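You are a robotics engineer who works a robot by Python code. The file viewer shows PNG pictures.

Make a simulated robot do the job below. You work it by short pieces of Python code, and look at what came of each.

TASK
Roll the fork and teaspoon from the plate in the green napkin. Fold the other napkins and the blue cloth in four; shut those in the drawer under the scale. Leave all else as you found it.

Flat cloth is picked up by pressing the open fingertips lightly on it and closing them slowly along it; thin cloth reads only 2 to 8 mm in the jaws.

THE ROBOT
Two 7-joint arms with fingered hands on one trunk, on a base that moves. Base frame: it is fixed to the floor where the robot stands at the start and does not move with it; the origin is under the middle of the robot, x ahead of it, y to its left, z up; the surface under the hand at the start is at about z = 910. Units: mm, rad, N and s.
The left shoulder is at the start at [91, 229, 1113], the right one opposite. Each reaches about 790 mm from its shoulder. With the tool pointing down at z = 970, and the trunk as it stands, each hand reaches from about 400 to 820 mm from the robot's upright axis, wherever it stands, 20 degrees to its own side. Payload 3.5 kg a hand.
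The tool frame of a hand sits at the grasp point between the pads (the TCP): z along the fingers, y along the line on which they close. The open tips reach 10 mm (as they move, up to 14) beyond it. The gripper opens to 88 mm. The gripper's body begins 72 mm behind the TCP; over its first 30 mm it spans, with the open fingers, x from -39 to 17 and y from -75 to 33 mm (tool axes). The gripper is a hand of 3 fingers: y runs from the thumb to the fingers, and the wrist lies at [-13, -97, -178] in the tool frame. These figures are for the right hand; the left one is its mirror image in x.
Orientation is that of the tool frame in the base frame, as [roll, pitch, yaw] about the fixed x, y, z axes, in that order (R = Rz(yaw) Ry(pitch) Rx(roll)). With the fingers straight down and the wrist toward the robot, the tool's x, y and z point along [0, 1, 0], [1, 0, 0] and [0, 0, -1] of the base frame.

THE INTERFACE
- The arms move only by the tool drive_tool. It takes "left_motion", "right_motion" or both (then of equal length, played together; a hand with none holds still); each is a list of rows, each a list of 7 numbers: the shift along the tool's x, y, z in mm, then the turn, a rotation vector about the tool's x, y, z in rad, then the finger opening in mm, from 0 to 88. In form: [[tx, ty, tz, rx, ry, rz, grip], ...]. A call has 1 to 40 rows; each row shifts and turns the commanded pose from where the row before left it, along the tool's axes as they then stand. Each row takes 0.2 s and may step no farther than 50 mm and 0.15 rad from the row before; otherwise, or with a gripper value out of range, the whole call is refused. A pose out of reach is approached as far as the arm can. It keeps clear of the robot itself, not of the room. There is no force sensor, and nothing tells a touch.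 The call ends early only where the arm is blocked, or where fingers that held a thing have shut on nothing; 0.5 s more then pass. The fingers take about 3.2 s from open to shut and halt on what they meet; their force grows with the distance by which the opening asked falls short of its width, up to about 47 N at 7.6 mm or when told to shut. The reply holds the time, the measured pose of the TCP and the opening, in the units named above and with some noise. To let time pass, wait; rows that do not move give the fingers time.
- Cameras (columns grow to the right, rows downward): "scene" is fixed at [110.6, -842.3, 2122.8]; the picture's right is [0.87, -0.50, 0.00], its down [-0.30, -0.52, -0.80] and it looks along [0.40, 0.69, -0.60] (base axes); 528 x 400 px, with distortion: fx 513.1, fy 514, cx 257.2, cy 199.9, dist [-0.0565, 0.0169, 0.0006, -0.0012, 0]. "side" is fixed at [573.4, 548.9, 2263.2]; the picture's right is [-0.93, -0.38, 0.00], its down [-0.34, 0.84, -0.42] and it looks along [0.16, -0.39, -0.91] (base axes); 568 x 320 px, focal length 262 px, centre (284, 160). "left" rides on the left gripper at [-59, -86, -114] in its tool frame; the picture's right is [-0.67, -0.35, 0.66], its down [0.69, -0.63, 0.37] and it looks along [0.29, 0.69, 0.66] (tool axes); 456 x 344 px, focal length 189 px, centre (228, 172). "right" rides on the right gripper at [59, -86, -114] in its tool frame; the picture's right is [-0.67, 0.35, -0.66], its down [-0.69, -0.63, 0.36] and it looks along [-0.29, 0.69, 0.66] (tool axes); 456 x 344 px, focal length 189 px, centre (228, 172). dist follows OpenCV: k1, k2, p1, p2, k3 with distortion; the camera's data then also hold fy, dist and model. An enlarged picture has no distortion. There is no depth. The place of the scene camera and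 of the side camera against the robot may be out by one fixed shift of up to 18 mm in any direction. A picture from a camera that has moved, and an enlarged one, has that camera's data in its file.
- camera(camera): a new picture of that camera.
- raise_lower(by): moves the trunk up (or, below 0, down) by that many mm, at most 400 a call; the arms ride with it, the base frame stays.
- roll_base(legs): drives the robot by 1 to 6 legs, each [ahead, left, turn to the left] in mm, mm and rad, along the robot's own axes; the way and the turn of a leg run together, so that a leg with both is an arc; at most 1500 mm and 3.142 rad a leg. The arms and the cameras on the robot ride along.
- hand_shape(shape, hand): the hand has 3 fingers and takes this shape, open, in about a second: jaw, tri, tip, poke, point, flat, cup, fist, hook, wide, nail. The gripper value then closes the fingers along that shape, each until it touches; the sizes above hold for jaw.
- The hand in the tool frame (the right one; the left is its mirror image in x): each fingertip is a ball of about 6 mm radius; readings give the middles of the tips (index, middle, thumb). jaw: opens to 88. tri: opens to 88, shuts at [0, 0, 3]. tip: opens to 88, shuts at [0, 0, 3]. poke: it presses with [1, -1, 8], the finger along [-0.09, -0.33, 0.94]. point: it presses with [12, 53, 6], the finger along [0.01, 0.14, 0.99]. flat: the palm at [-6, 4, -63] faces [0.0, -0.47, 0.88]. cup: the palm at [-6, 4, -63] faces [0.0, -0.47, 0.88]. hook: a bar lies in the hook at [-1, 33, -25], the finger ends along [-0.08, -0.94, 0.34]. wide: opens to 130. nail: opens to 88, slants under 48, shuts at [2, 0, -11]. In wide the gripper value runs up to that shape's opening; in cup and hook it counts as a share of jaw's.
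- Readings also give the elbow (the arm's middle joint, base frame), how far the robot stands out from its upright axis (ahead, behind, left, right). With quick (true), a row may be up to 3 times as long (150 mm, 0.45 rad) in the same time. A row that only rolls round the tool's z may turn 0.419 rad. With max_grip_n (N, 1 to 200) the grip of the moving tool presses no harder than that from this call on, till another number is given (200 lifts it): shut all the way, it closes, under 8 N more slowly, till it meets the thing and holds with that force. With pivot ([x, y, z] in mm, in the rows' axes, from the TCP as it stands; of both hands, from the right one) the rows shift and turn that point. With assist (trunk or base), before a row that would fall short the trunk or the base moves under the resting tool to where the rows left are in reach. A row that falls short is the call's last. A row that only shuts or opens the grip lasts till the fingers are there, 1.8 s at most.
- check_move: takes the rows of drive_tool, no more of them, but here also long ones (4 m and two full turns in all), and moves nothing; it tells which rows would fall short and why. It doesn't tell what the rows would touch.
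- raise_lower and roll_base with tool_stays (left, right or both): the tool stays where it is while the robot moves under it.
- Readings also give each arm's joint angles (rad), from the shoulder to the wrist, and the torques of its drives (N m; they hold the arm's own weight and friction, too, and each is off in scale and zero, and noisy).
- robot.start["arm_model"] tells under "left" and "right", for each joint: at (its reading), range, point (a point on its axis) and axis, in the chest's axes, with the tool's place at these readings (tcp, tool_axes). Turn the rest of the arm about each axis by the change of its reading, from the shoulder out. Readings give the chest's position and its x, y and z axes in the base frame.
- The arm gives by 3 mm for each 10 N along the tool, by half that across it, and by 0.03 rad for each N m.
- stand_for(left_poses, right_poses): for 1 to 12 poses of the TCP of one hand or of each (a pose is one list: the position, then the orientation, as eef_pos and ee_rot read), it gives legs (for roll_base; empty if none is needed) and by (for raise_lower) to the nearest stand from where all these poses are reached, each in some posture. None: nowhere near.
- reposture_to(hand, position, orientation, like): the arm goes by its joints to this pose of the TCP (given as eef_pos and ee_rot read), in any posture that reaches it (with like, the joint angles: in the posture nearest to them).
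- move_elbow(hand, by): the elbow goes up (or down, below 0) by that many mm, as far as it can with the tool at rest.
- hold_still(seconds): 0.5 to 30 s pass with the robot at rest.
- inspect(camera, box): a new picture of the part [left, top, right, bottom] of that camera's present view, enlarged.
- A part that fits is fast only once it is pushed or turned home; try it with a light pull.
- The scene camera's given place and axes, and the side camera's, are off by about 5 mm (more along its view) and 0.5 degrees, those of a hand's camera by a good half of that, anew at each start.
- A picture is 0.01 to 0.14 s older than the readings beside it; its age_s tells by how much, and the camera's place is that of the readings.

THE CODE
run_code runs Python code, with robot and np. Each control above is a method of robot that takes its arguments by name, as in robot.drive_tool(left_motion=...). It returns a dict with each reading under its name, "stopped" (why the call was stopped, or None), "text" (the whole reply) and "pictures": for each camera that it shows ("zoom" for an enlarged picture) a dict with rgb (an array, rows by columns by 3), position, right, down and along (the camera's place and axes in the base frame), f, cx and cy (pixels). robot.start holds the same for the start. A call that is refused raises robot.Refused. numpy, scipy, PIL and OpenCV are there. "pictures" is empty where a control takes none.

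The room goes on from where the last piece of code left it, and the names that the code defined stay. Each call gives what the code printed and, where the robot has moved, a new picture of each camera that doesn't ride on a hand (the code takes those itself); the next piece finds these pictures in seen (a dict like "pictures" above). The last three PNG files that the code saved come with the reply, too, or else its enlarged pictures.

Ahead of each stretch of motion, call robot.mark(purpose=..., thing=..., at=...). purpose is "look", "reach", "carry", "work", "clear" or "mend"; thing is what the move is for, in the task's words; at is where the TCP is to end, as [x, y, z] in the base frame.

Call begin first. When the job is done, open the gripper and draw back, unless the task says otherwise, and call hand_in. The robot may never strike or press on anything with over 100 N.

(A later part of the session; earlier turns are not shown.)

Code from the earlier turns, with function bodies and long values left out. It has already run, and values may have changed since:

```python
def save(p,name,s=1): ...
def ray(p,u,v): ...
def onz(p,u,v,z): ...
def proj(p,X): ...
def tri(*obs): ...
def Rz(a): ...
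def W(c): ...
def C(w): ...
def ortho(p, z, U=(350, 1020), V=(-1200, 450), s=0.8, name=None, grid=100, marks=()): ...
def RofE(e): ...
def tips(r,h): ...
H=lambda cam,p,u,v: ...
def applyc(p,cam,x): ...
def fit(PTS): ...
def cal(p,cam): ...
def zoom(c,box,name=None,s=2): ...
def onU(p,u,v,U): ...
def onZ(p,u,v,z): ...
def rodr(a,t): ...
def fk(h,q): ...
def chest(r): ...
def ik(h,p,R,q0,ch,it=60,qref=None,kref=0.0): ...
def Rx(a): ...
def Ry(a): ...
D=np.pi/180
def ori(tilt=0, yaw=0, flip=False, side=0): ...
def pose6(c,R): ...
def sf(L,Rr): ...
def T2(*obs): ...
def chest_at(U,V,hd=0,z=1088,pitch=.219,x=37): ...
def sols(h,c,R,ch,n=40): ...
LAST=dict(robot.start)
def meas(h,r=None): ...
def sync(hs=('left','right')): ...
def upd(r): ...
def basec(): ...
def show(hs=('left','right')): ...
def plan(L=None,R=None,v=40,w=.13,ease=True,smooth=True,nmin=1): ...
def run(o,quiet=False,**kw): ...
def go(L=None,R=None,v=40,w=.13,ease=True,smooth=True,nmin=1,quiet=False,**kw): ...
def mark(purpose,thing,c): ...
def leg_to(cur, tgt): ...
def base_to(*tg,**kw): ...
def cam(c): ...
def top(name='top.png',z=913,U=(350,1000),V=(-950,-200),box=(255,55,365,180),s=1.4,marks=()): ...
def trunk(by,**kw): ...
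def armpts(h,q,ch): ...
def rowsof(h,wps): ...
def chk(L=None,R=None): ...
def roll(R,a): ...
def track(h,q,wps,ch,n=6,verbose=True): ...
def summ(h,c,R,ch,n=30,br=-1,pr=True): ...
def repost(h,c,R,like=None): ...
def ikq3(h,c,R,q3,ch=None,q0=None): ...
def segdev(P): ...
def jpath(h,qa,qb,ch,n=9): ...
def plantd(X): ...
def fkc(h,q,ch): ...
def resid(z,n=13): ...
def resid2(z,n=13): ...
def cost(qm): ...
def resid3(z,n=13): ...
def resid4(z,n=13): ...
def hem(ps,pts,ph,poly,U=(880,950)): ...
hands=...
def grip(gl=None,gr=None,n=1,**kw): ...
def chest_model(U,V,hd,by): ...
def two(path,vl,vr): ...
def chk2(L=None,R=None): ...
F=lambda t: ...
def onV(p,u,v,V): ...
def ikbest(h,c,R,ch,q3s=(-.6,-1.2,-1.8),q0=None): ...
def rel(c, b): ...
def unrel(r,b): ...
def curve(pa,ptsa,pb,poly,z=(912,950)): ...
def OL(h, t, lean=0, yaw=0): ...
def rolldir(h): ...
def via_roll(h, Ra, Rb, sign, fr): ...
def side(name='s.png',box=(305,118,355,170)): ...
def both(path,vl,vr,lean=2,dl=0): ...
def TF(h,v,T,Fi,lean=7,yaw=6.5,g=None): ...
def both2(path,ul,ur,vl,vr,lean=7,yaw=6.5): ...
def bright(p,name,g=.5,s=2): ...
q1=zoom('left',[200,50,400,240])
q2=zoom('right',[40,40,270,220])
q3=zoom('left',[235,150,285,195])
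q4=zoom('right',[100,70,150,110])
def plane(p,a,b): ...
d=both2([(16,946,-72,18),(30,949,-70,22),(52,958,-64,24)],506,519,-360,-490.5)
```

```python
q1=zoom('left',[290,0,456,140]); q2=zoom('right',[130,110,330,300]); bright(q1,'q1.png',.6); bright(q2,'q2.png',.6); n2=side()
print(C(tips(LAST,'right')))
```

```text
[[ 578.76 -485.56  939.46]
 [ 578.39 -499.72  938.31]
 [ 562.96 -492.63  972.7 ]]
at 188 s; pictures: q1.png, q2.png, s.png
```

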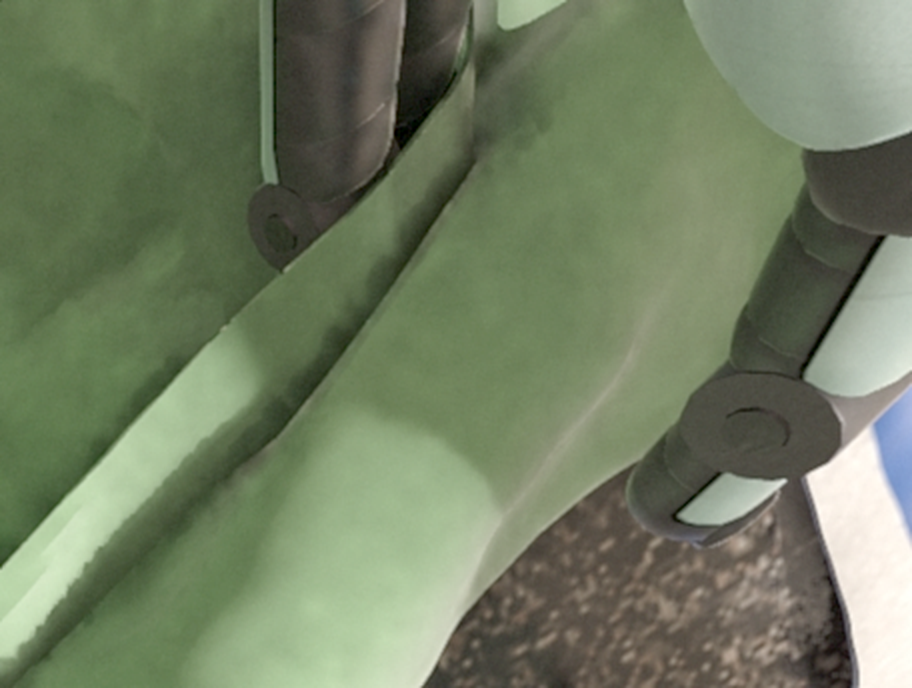

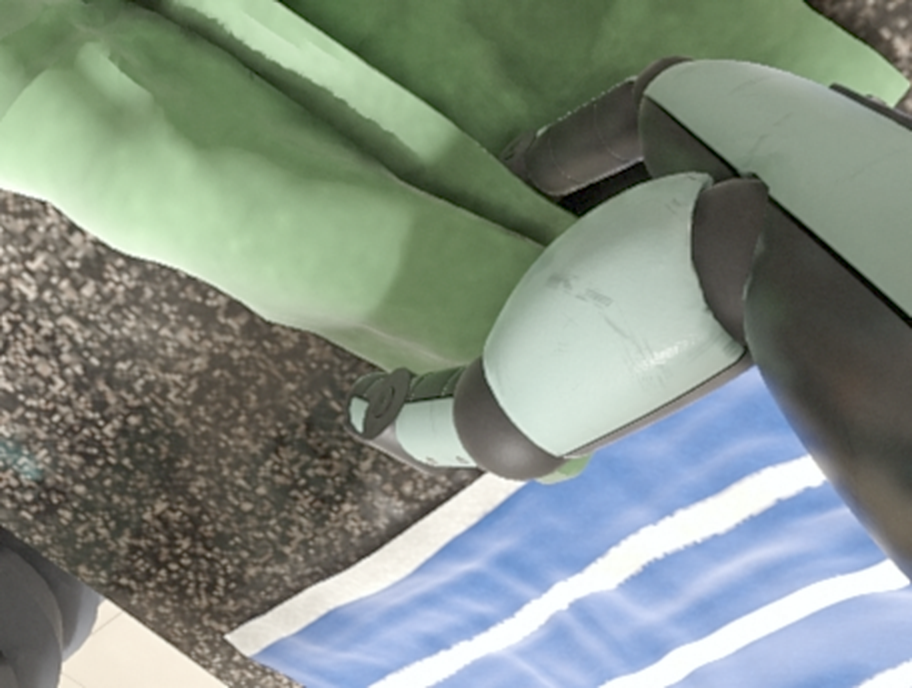

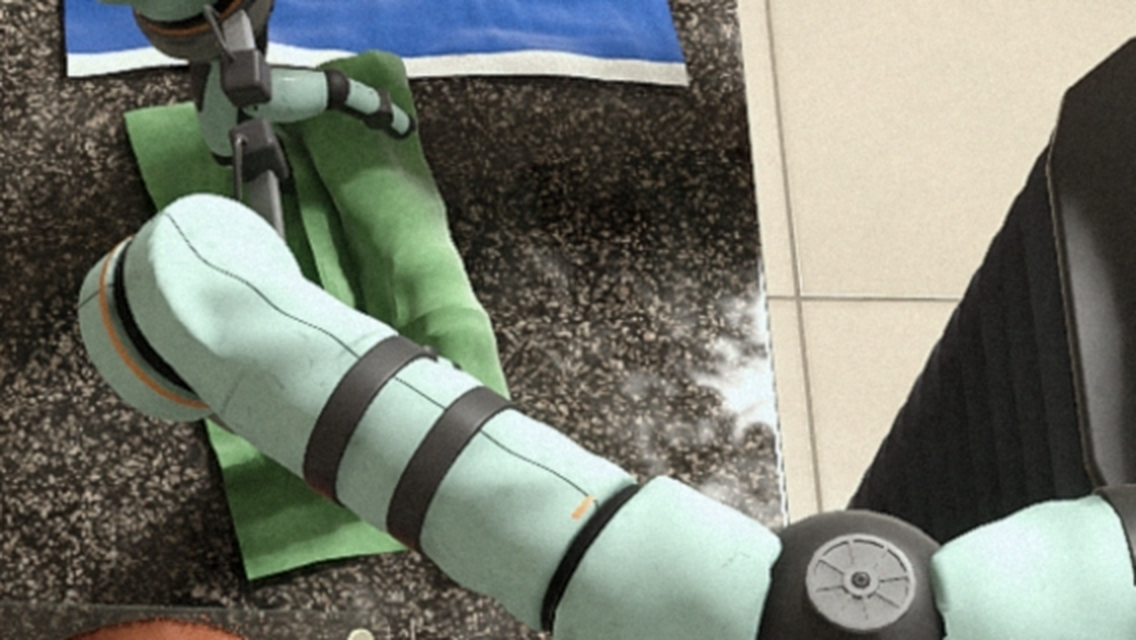

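```python
Rr=[((546,-490,947),OL('right',-58,7,5),28),((540,-490,938),OL('right',-35,7,5),40),((556,-490,940),OL('right',-22,7,5),44),((562,-492,975),OL('right',-10,7,5),50)]
L=[((552,-358,966),OL('left',-55,7,5),28),((545,-357,970),OL('left',-38,7,5),40),((540,-356,972),OL('left',-22,7,5),44),((538,-355,975),OL('left',-10,7,5),50)]
if chk2(L=L,R=Rr):
    go(L=L[:3],R=Rr[:3],v=9,w=.1)
    hl,hr=hands(name='h0.png',box=(60,40,400,330))
    go(L=L[3:],R=Rr[3:],v=12,w=.1)
    hl,hr=hands(box=(60,40,400,330)); n2=side()
```

```text
t 190.6 stopped None base [  67.39 -427.03   -0.  ] chest [  68.77 -425.96 1190.9 ] pitch 0.098
  left [ 540.54 -357.06  972.9 ] off [ 0.54 -1.06  0.9 ] ang 0.003 g 43.5 q [ 1.46  0.84 -1.29  1.82  1.77 -1.61  1.94] elb [ 399.  -61. 1196.]
  right [ 556.66 -492.32  939.7 ] off [ 0.66 -2.32 -0.3 ] ang 0.005 g 43.8 q [ 1.25  0.72 -1.09  1.69  1.66 -1.7   1.67] elb [ 393. -781. 1131.]
t 192.0 stopped None base [  67.39 -427.03   -0.  ] chest [  68.73 -426.05 1191.  ] pitch 0.098
  left [ 538.25 -355.76  975.3 ] off [ 0.25 -0.76  0.3 ] ang 0.005 g 48.4 q [ 1.43  0.87 -1.29  1.99  1.52 -1.64  2.11] elb [ 394.  -50. 1191.]
  right [ 562.28 -493.85  974.5 ] off [ 0.28 -1.85 -0.5 ] ang 0.005 g 48.7 q [ 1.26  0.79 -1.06  1.86  1.5  -1.68  1.76] elb [ 388. -798. 1142.]
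at 192 s; pictures: scene, side, h0.png, h.png, s.png
```

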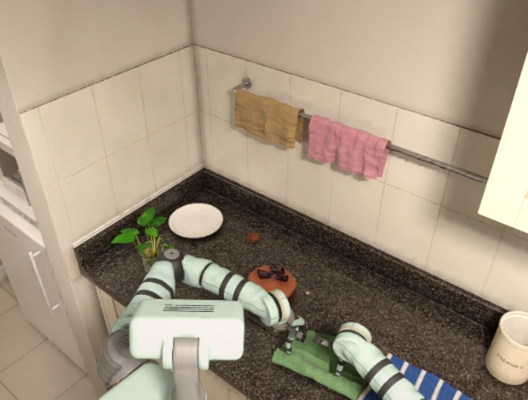

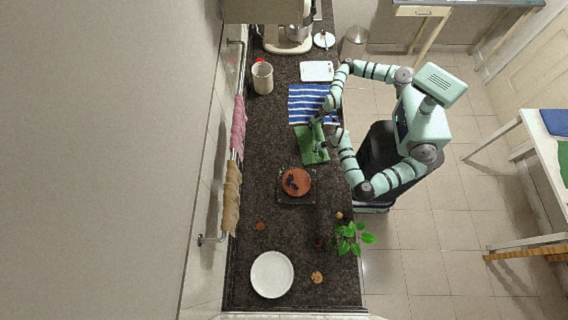

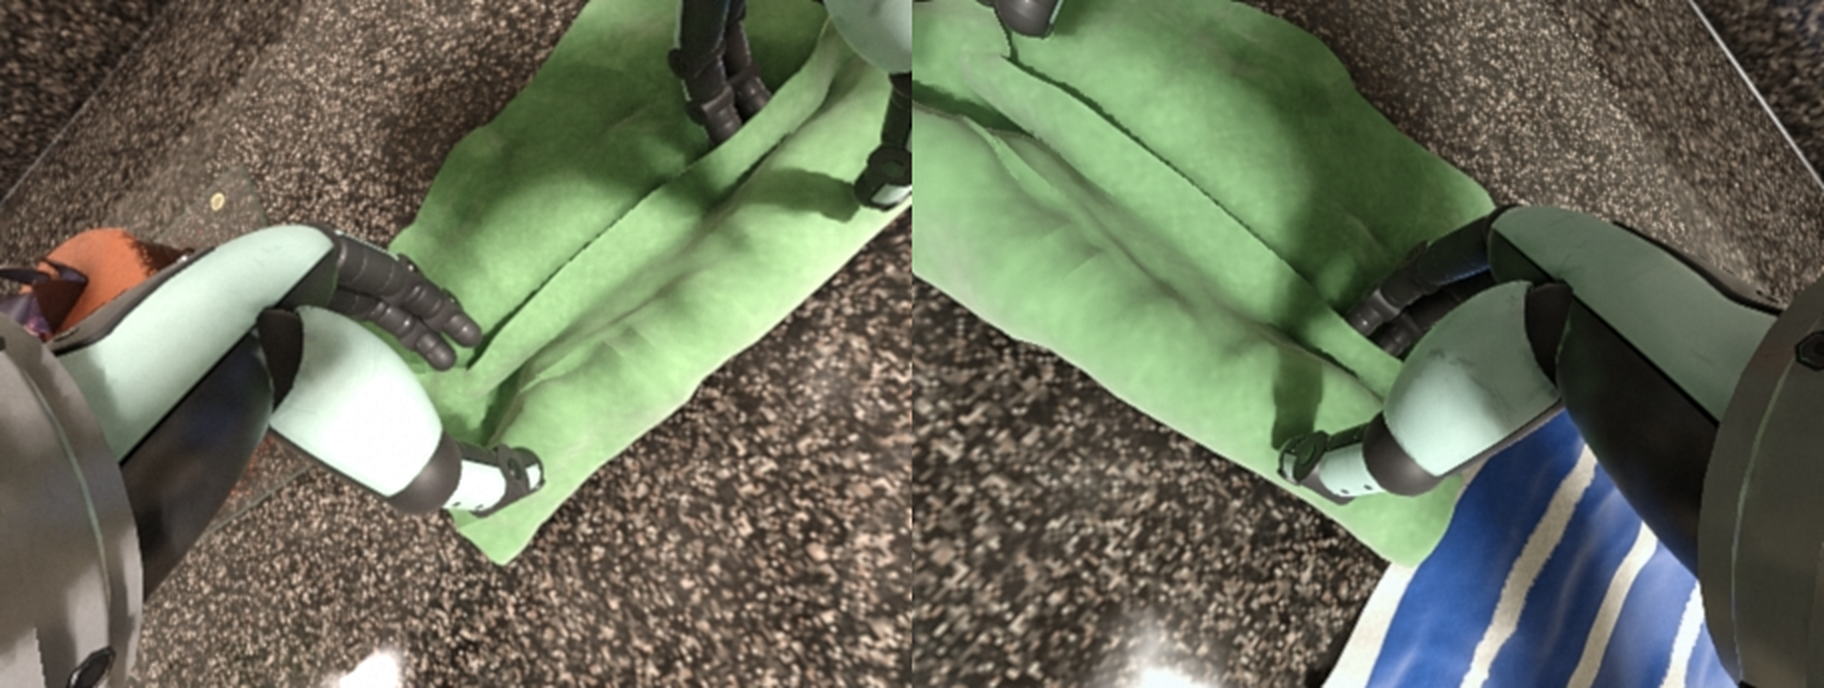

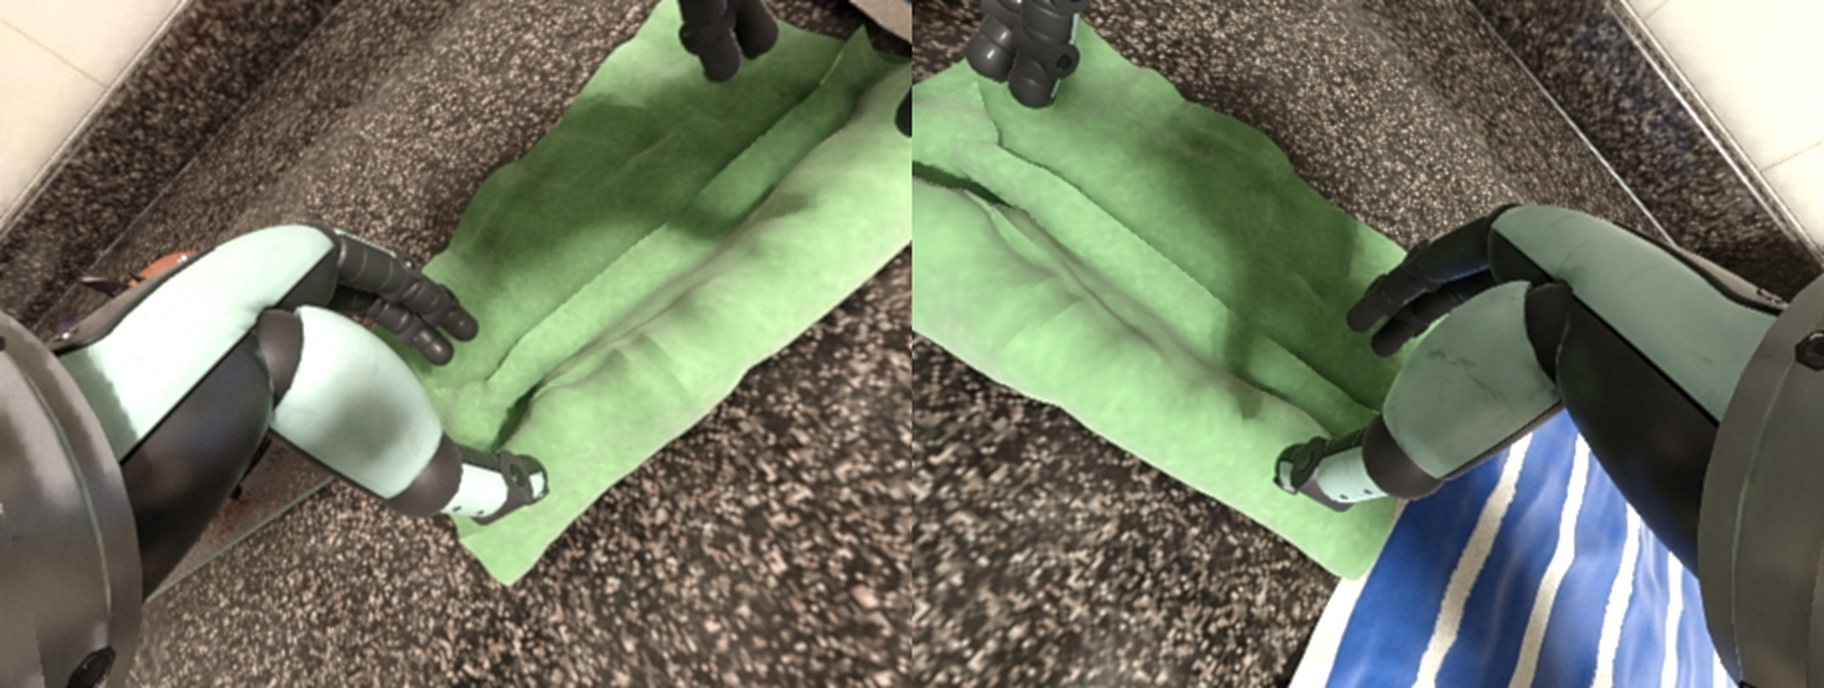

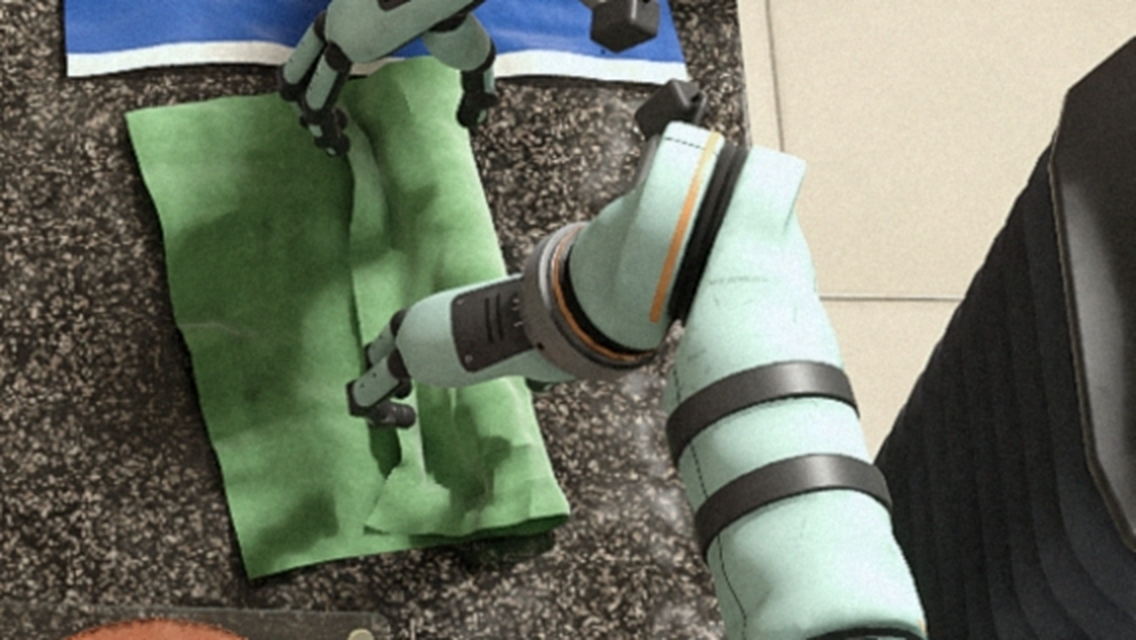

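```python
pt=top(U=(430,740),V=(-600,-250),box=(295,112,352,172),s=3,z=914)
k3=zoom('scene',[240,310,380,400],'k3.png')
print('far',[onZ(n2,u/2,v/2,913).round() for u,v in[(126,113),(160,220),(176,320),(205,420),(228,500),(247,578)]])
print('back',[onZ(n2,u/2,v/2,924).round() for u,v in[(470,130),(500,255),(528,385),(568,515)]])
print('hem',[onZ(n2,u/2,v/2,916).round() for u,v in[(352,170),(350,260),(360,340),(385,480),(365,528)]])
```

```text
far [array([ 689., -533.,  913.]), array([ 673., -473.,  913.]), array([ 665., -419.,  913.]), array([ 652., -367.,  913.]), array([ 642., -326.,  913.]), array([ 634., -287.,  913.])]
back [array([ 524., -519.,  924.]), array([ 512., -450.,  924.]), array([ 503., -381.,  924.]), array([ 488., -315.,  924.])]
hem [array([ 580., -501.,  916.]), array([ 583., -451.,  916.]), array([ 579., -408.,  916.]), array([ 570., -335.,  916.]), array([ 580., -311.,  916.])]
at 192 s; pictures: top.png, k3.png
```

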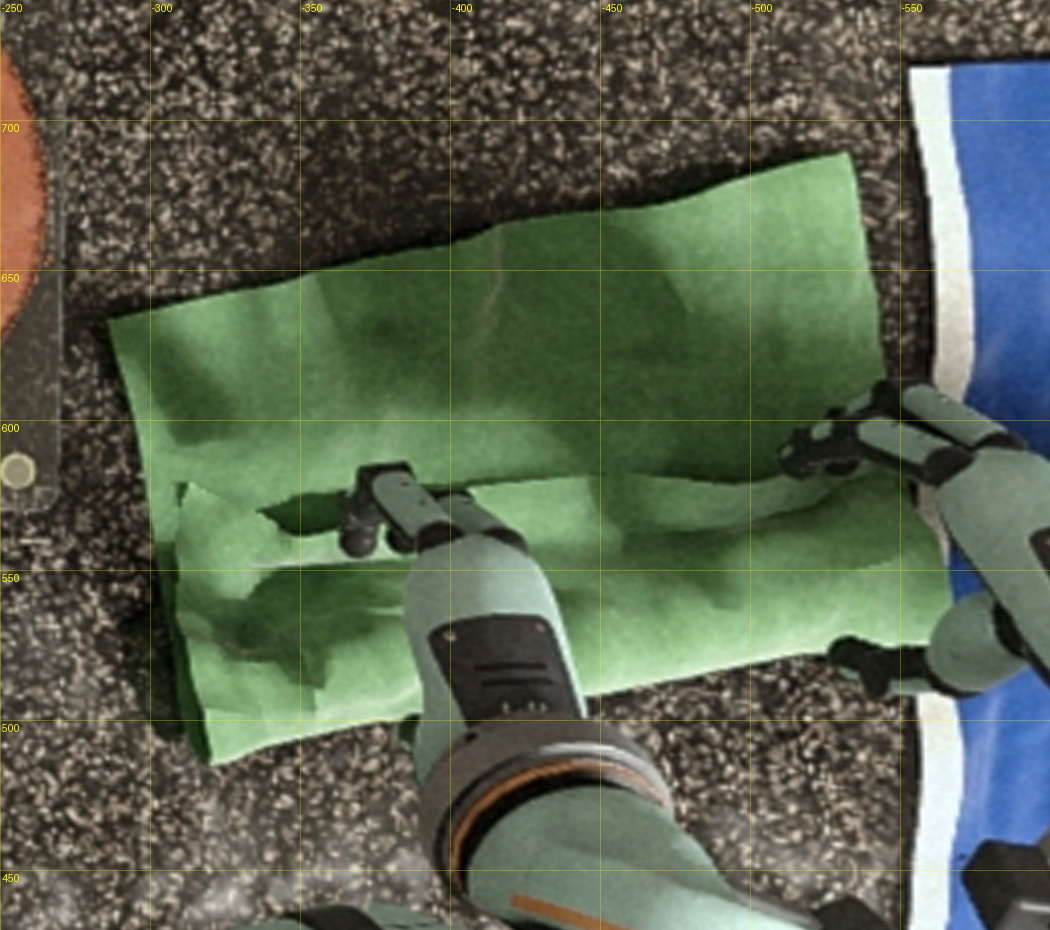

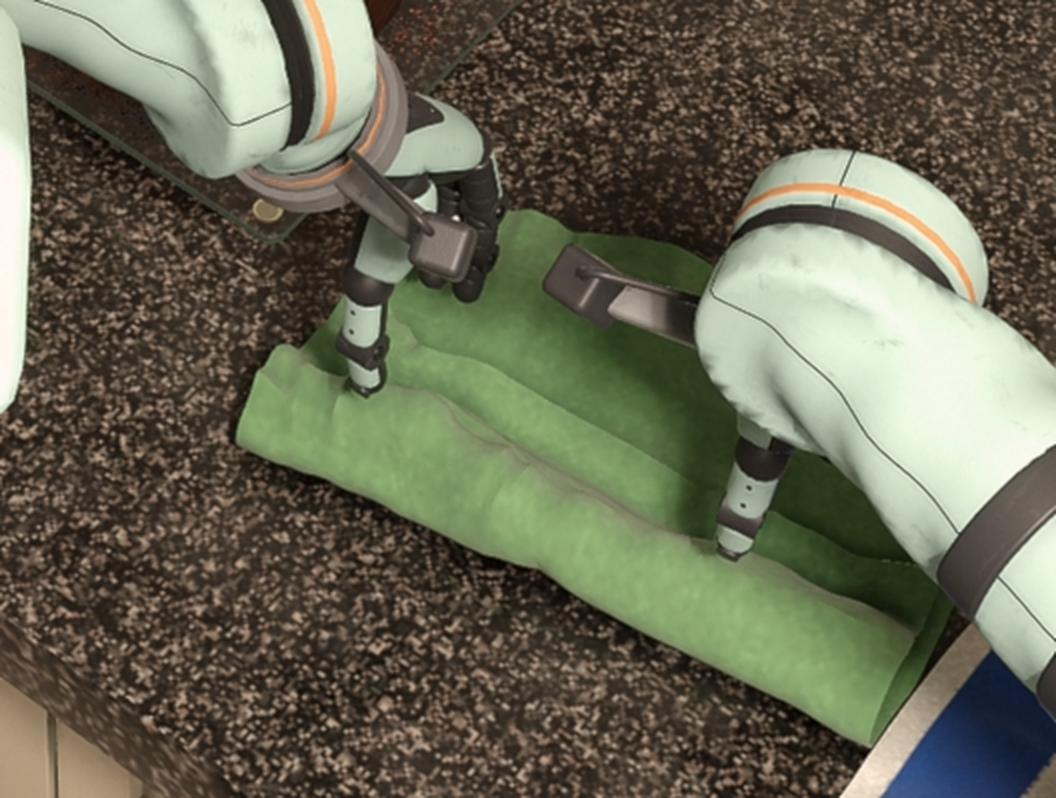

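```python
YW=11.5; ey=np.array([np.cos(YW*D),np.sin(YW*D)])
PL=np.array([625.5,-338.5]); PR=np.array([660.5,-500.])
def along(path,lean=2):
    return dict(L=[((*(PL+p[0]*ey),p[1]),OL('left',p[2],lean,YW))+tuple(p[3:]) for p in path],R=[((*(PR+p[0]*ey),p[1]),OL('right',p[2],lean,YW))+tuple(p[3:]) for p in path])
d=along([(-15,965,-3,18),(0,935,0,18),(0,918.3,0,18),(-12,945,5),(-55,975,15),(-105,965,28),(-135,945,35),(-140,926,38)])
if chk2(**d):
    mark('reach','green napkin',(643,-420,918))
    go(**{k:v[:2] for k,v in d.items()},v=18,nmin=7)
    hl,hr=hands(name='h0.png',box=(130,110,330,300))
    go(**{k:v[2:3] for k,v in d.items()},v=8)
    grip(0,0,max_grip_n=10); print(LAST['left_fingertips'],LAST['right_fingertips'])
    mark('work','green napkin',(505,-445,926))
    go(**{k:v[3:5] for k,v in d.items()},v=12)
    hl,hr=hands(box=(60,40,400,330)); n2=side()
```

```text
t 193.9 stopped None base [  67.39 -427.03   -0.  ] chest [  69.23 -426.14 1191.  ] pitch 0.098
  left [ 626.23 -338.55  935.2 ] off [ 0.73 -0.05  0.2 ] ang 0.005 g 18.6 q [ 1.4   0.74 -1.35  1.69  1.26 -1.61  2.06] elb [ 406.  -82. 1164.]
  right [ 660.7 -502.1  934.4] off [ 0.2 -2.1 -0.6] ang 0.004 g 17.4 q [ 1.2   0.66 -1.04  1.51  1.18 -1.37  1.31] elb [ 393. -769. 1111.]
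t 195.2 stopped None base [  67.48 -427.07   -0.  ] chest [  67.08 -426.16 1191.2 ] pitch 0.096
  left [ 625.73 -338.47  921.9 ] off [0.23 0.03 3.6 ] ang 0.002 g 19.4 q [ 1.37  0.72 -1.36  1.67  1.22 -1.58  2.06] elb [ 405.  -83. 1155.]
  right [ 659.88 -502.    920.3 ] off [-0.62 -2.    2.  ] ang 0.004 g 17.7 q [ 1.18  0.64 -1.05  1.49  1.14 -1.34  1.29] elb [ 390. -767. 1103.]
t 196.9 stopped None base [  67.39 -427.03   -0.  ] chest [  66.19 -426.25 1191.  ] pitch 0.096
  left [ 625.14 -338.88  922.6 ] off [-0.36 -0.38  4.3 ] ang 0.003 g 0.0 q [ 1.37  0.72 -1.36  1.67  1.22 -1.58  2.06] elb [ 406.  -85. 1155.]
  right [ 659.62 -501.58  920.9 ] off [-0.88 -1.58  2.6 ] ang 0.004 g 0.0 q [ 1.18  0.64 -1.05  1.49  1.14 -1.34  1.29] elb [ 390. -767. 1103.]
[[-5.5, 4.5, 4.1], [9.2, 1.6, 2.9], [0.7, -6.4, 2.4]] [[5.4, 3.6, 4.8], [-9.7, 2.3, 3.7], [-0.2, -5.3, 3.4]]
t 199.3 stopped None base [  67.39 -427.03   -0.  ] chest [  68.49 -426.39 1191.1 ] pitch 0.098
  left [ 571.94 -349.56  975.6 ] off [ 0.33 -0.09  0.6 ] ang 0.006 g 0.0 q [ 1.43  0.77 -1.42  2.05  1.16 -1.97  2.5 ] elb [ 405.  -76. 1175.]
  right [ 606.58 -513.5   974.4 ] off [-0.02 -2.53 -0.6 ] ang 0.007 g 0.0 q [ 1.06  0.82 -0.99  1.98  0.89 -1.47  1.59] elb [ 360. -824. 1099.]
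at 199 s; pictures: scene, side, h0.png, h.png, s.png
```

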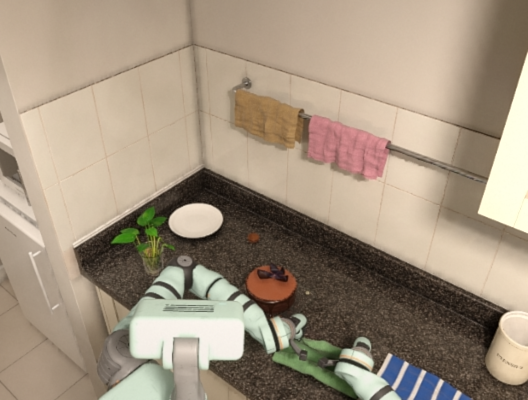

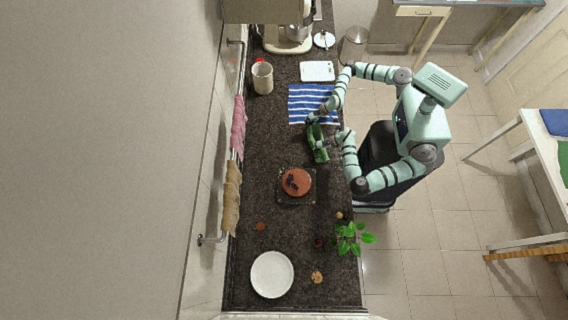

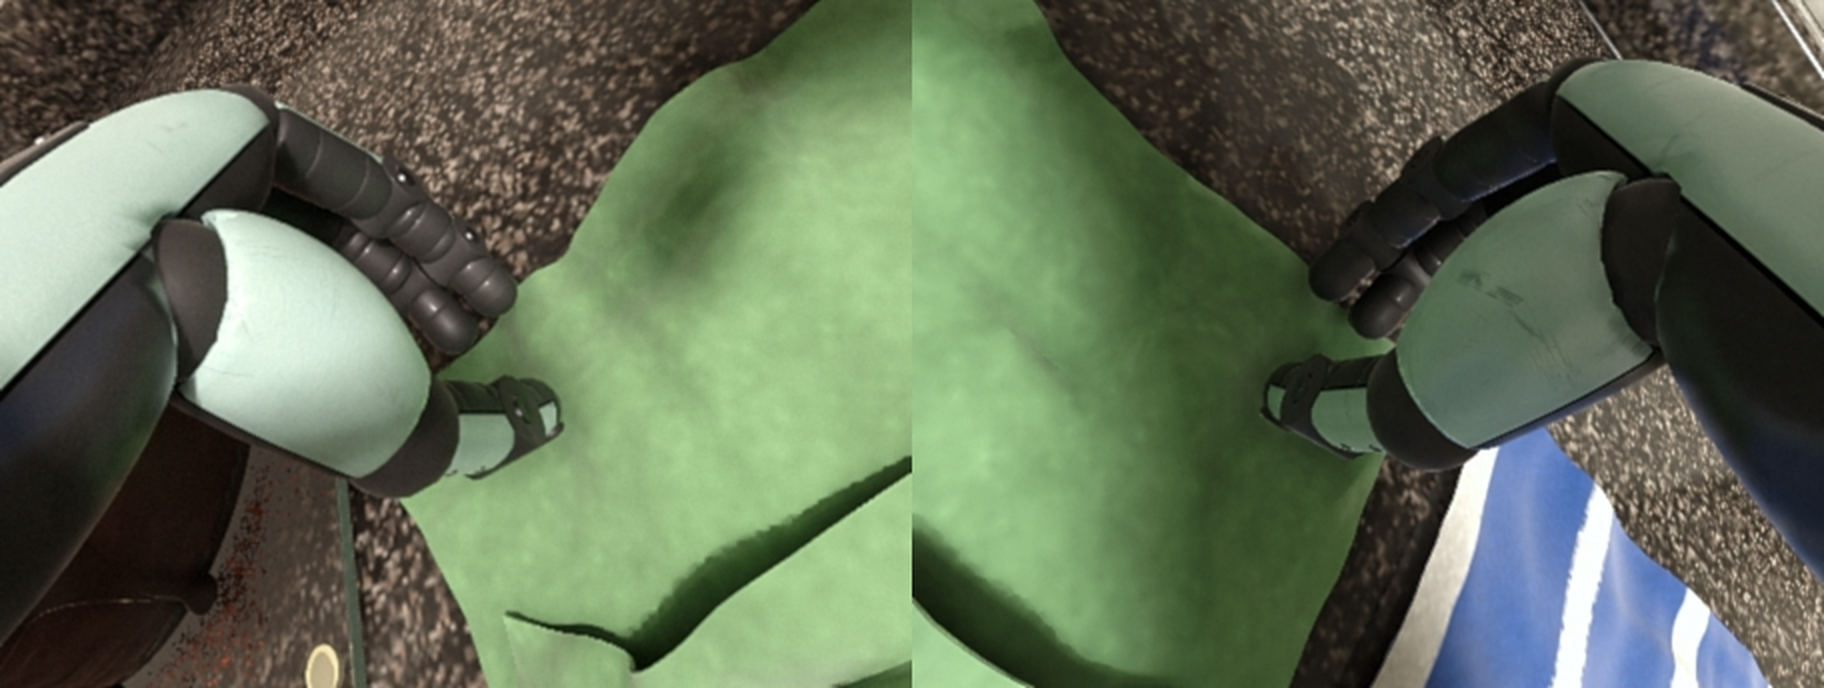

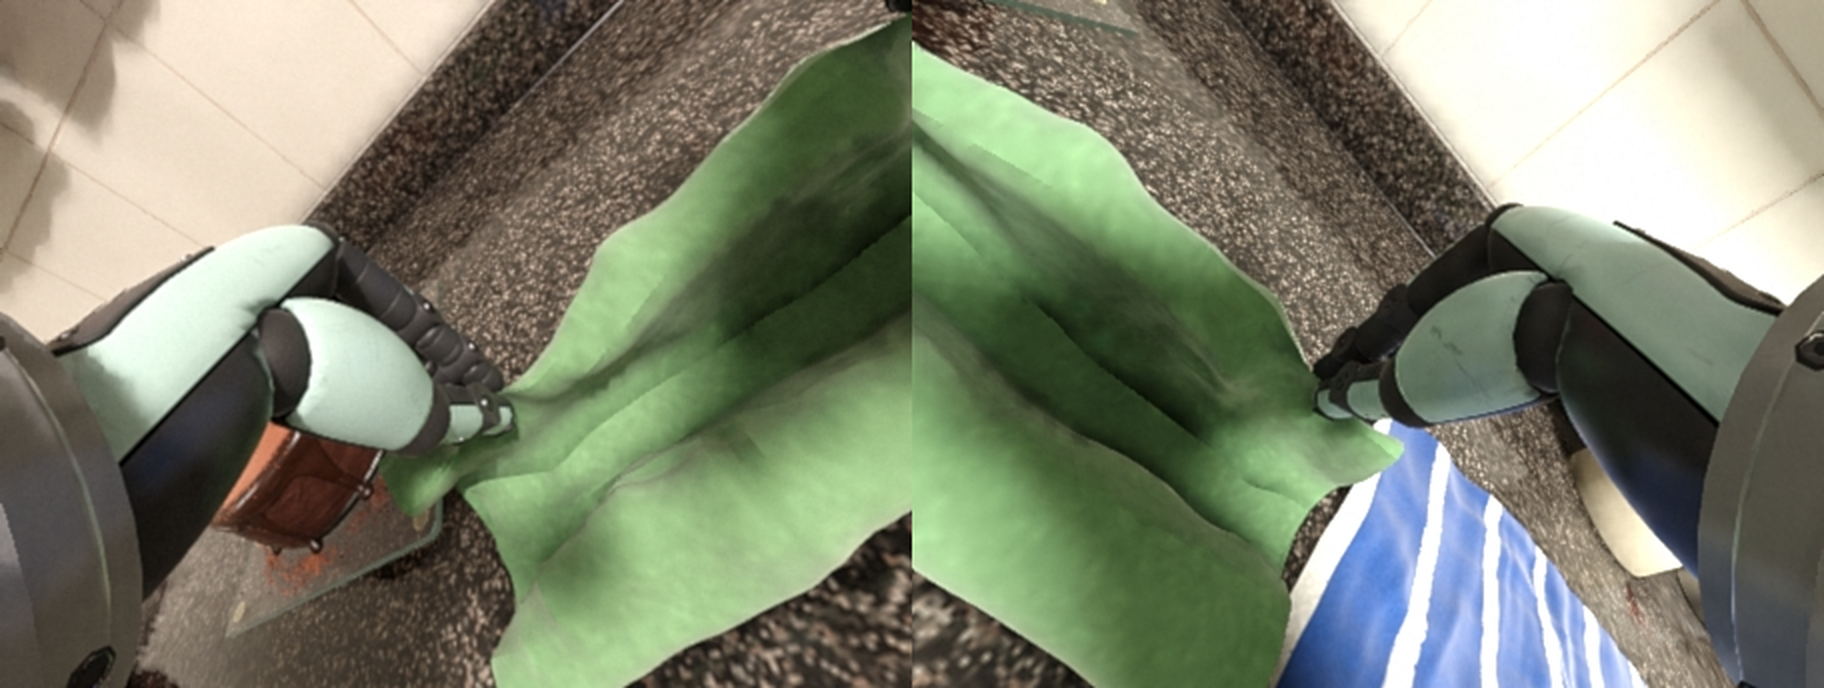

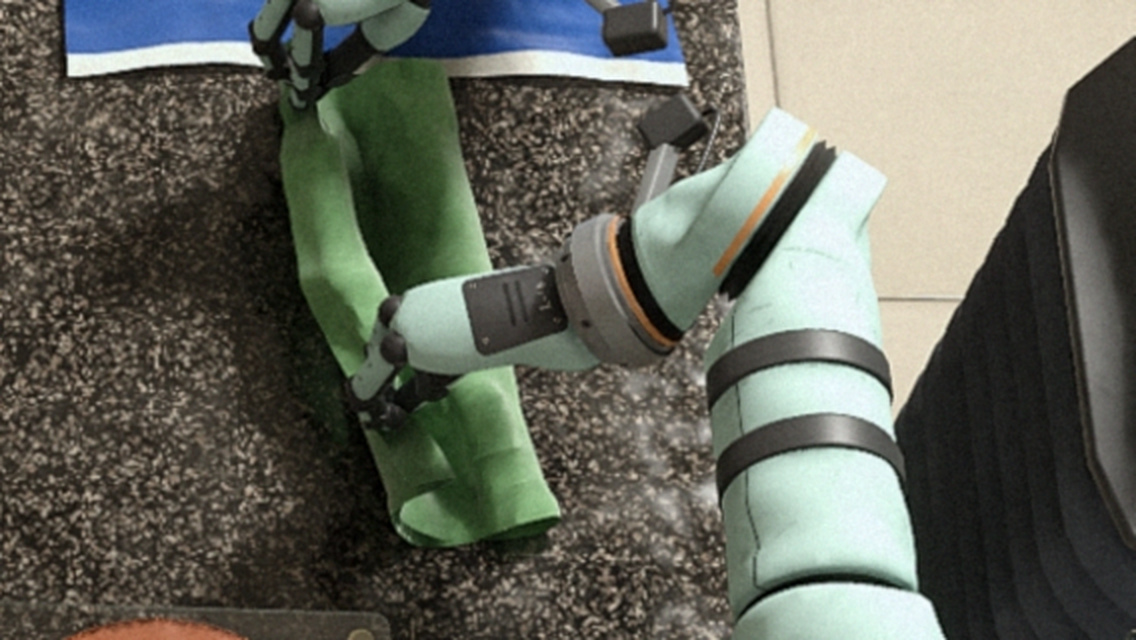

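```python
import inspect as _i
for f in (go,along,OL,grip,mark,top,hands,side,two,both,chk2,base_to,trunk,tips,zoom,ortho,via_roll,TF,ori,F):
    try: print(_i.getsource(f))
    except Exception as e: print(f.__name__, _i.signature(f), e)
for k,v in d.items():
    for w in v: print(k,np.round(w[0],1),w[2])
import time; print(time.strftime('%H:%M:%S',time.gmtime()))
hands('h.png')
```

```text
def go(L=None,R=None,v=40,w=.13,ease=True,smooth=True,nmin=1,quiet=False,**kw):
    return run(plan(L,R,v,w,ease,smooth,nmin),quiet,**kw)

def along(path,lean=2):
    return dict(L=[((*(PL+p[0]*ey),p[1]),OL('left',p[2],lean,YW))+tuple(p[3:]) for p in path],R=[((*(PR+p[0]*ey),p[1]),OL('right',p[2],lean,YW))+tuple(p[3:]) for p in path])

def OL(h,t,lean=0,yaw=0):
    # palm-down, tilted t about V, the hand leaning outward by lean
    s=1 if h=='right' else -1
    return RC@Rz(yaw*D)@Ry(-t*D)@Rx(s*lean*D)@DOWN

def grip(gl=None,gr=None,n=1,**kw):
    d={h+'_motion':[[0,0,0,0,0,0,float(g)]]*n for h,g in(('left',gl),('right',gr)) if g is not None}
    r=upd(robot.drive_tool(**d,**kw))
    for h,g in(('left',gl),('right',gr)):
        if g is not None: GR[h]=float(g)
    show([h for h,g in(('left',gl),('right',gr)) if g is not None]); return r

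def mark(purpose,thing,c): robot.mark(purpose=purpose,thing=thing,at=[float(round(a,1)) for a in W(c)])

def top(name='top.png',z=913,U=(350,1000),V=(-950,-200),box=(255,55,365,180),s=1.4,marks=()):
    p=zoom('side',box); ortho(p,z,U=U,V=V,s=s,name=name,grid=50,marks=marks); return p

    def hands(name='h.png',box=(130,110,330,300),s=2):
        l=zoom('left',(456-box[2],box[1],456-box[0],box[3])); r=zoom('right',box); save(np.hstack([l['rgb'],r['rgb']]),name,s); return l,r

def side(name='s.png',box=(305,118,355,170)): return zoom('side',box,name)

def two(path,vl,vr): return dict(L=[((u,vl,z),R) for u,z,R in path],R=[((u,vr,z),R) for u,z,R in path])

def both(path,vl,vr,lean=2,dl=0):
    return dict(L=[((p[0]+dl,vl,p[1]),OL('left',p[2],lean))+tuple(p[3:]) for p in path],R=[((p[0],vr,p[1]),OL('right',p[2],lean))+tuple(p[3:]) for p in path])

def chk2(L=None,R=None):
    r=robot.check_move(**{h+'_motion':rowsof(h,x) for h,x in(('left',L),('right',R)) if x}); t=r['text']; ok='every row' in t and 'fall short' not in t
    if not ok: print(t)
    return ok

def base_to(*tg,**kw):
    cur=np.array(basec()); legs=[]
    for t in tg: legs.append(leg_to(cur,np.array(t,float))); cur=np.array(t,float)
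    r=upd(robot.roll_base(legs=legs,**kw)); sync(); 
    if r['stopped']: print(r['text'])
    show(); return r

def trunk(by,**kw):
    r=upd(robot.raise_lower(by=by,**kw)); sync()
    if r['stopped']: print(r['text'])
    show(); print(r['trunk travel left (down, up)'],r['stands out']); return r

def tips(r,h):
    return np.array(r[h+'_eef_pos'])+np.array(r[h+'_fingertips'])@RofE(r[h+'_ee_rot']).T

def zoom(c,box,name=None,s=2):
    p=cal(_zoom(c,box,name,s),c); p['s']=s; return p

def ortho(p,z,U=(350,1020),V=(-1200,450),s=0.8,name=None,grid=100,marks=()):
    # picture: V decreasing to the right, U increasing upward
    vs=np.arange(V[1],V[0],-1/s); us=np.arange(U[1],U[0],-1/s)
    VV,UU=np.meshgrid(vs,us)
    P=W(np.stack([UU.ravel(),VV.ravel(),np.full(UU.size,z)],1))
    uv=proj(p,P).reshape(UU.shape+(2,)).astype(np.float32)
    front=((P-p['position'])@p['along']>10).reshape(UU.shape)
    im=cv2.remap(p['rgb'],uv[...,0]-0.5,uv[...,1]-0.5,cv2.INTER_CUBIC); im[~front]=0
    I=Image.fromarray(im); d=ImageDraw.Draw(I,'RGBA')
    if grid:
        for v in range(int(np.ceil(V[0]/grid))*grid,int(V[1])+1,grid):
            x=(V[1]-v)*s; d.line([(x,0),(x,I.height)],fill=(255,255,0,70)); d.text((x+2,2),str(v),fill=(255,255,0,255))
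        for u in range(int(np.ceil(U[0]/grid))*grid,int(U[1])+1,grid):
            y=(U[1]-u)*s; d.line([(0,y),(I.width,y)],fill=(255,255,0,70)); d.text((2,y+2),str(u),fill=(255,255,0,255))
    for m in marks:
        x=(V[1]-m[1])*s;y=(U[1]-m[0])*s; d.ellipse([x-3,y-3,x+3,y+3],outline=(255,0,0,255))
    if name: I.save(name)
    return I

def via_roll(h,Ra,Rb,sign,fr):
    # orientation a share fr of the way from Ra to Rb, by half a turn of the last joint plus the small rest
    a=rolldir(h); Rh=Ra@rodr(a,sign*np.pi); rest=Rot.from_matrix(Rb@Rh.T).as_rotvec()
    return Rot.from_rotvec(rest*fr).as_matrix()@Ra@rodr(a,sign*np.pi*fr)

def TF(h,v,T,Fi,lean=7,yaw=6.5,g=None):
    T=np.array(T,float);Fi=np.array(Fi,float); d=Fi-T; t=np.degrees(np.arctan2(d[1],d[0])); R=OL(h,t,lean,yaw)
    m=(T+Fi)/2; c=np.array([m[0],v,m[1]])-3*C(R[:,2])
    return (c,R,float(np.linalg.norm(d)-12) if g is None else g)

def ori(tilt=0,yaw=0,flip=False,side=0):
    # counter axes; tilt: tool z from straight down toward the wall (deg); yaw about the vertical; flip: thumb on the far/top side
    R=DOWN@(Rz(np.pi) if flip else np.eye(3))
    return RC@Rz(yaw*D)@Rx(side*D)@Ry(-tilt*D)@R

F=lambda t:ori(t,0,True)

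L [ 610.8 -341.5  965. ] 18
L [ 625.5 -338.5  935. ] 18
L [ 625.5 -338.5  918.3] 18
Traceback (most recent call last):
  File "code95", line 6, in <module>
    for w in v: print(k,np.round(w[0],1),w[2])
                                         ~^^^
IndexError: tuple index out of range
at 199 s; pictures: none, as the robot has not moved
```

```python
for k,v in d.items():
    for w in v: print(k,np.round(w[0],1),w[2:] )
print(ey,PL,PR,YW)
show()
hands('h.png'); side('s.png'); top('top.png')
```

```text
L [ 610.8 -341.5  965. ] (18,)
L [ 625.5 -338.5  935. ] (18,)
L [ 625.5 -338.5  918.3] (18,)
L [ 613.7 -340.9  945. ] ()
L [ 571.6 -349.5  975. ] ()
L [ 522.6 -359.4  965. ] ()
L [ 493.2 -365.4  945. ] ()
L [ 488.3 -366.4  926. ] ()
R [ 645.8 -503.   965. ] (18,)
R [ 660.5 -500.   935. ] (18,)
R [ 660.5 -500.   918.3] (18,)
R [ 648.7 -502.4  945. ] ()
R [ 606.6 -511.   975. ] ()
R [ 557.6 -520.9  965. ] ()
R [ 528.2 -526.9  945. ] ()
R [ 523.3 -527.9  926. ] ()
[0.98 0.2 ] [ 625.5 -338.5] [ 660.5 -500. ] 11.5
t 199.3 stopped None base [  67.39 -427.03   -0.  ] chest [  68.49 -426.39 1191.1 ] pitch 0.098
  left [ 571.94 -349.56  975.6 ] off [ 0.33 -0.09  0.6 ] ang 0.006 g 0.0 q [ 1.43  0.77 -1.42  2.05  1.16 -1.97  2.5 ] elb [ 405.  -76. 1175.]
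  right [ 606.58 -513.5   974.4 ] off [-0.02 -2.53 -0.6 ] ang 0.007 g 0.0 q [ 1.06  0.82 -0.99  1.98  0.89 -1.47  1.59] elb [ 360. -824. 1099.]
at 199 s; pictures: h.png, s.png, top.png
```

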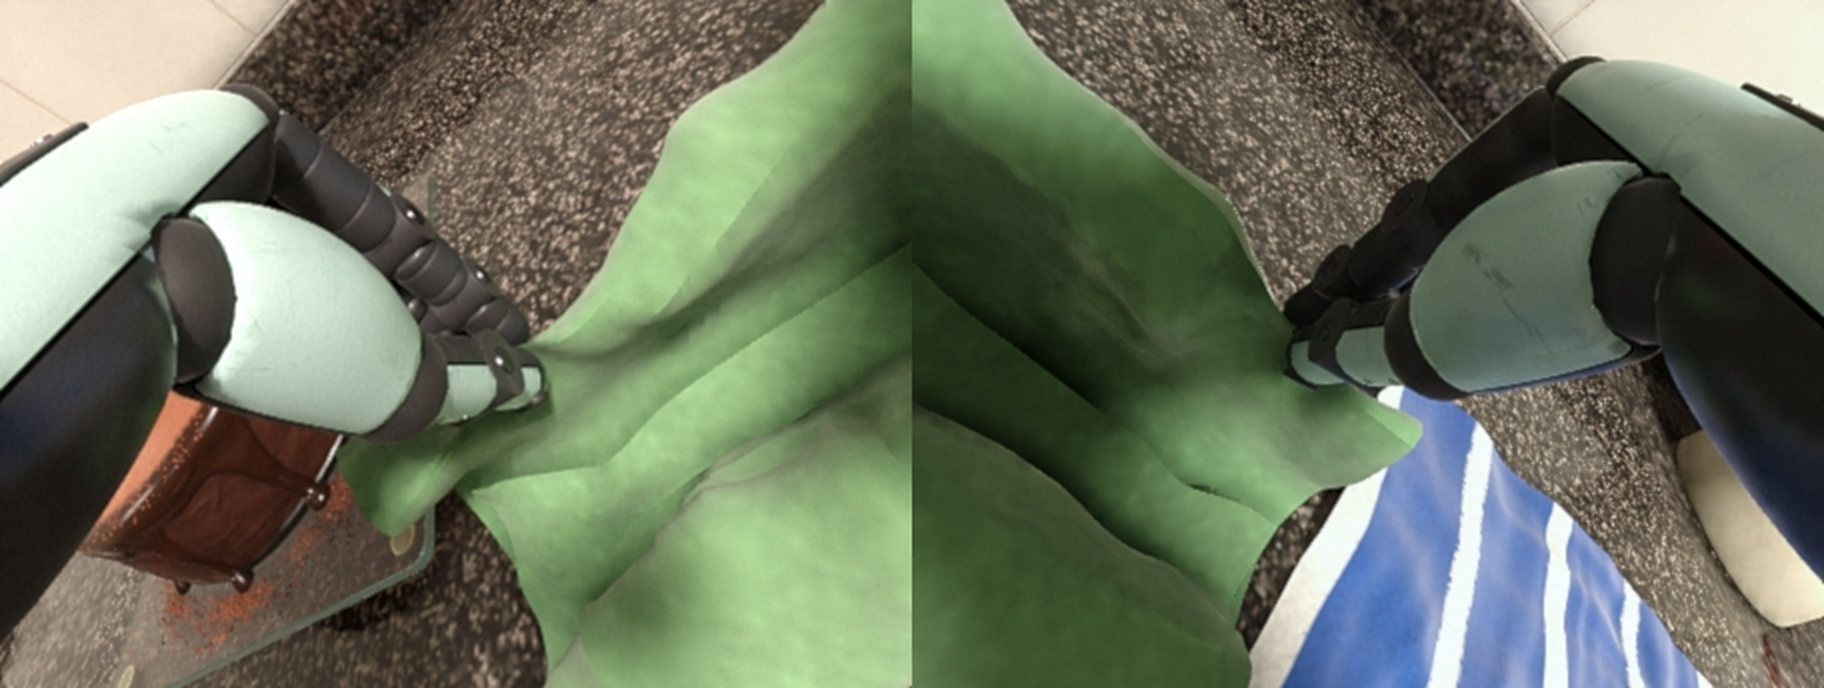

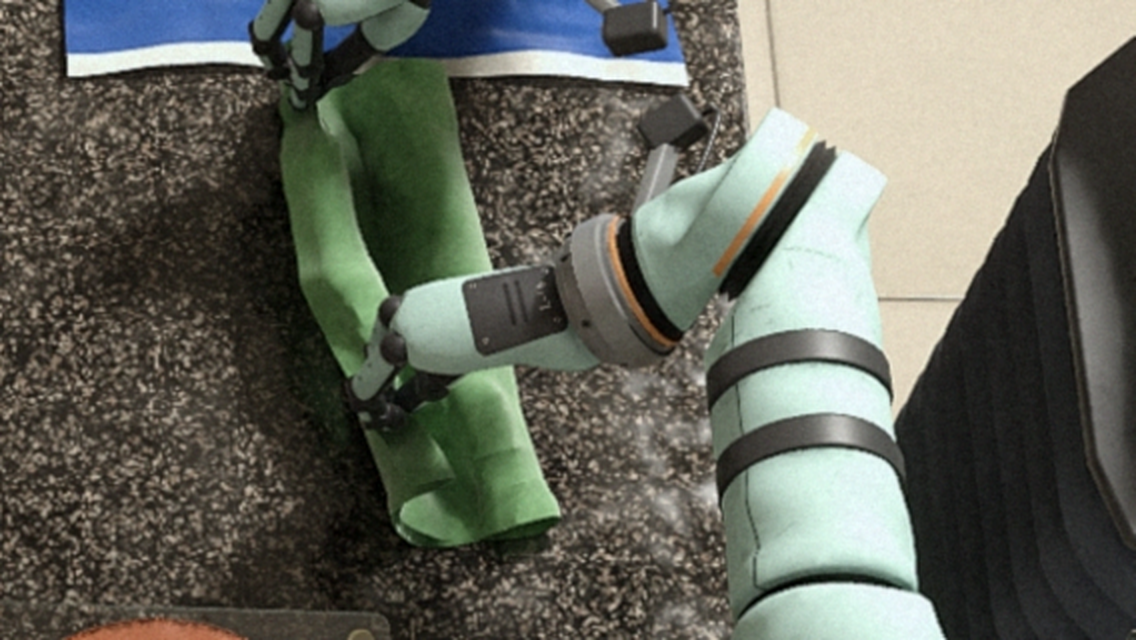

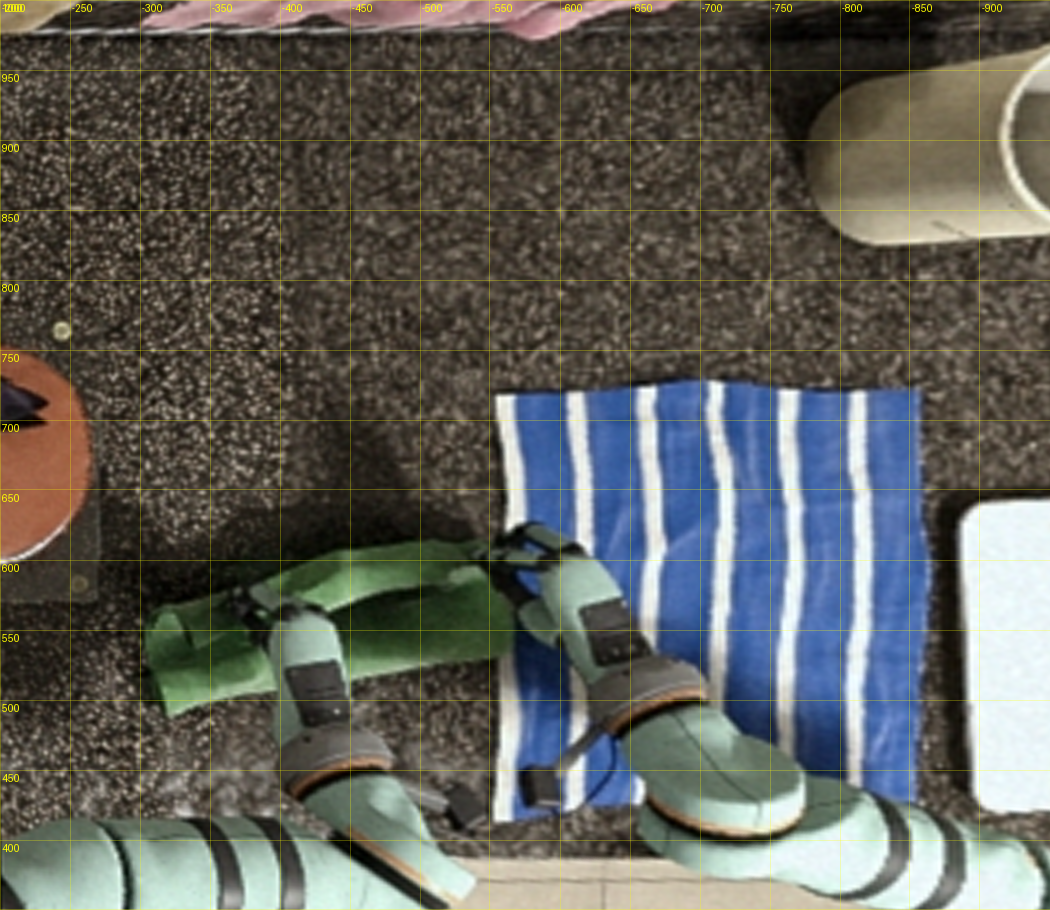

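```python
mark('work','green napkin: wrap it round the fork and teaspoon',(493,-365,945))
go(**{k:v[5:7] for k,v in d.items()},v=25,max_grip_n=10)
hands('h.png'); side('s.png'); top('top.png',U=(400,700),V=(-650,-250),s=2.5,z=925)
```

```text
t 201.0 stopped None base [  67.39 -427.03   -0.  ] chest [  67.88 -426.58 1190.7 ] pitch 0.098
  left [ 494.08 -365.52  945.1 ] off [ 0.87 -0.1   0.1 ] ang 0.006 g 0.0 q [ 1.06  0.55 -1.46  2.22  0.94 -2.74  2.93] elb [ 374. -102. 1050.]
  right [ 528.81 -528.95  944.1 ] off [ 0.6  -2.04 -0.9 ] ang 0.002 g 0.0 q [ 0.71  0.89 -1.09  2.3   0.14 -1.45  1.83] elb [ 285. -862. 1035.]
at 201 s; pictures: scene, side, h.png, s.png, top.png
```

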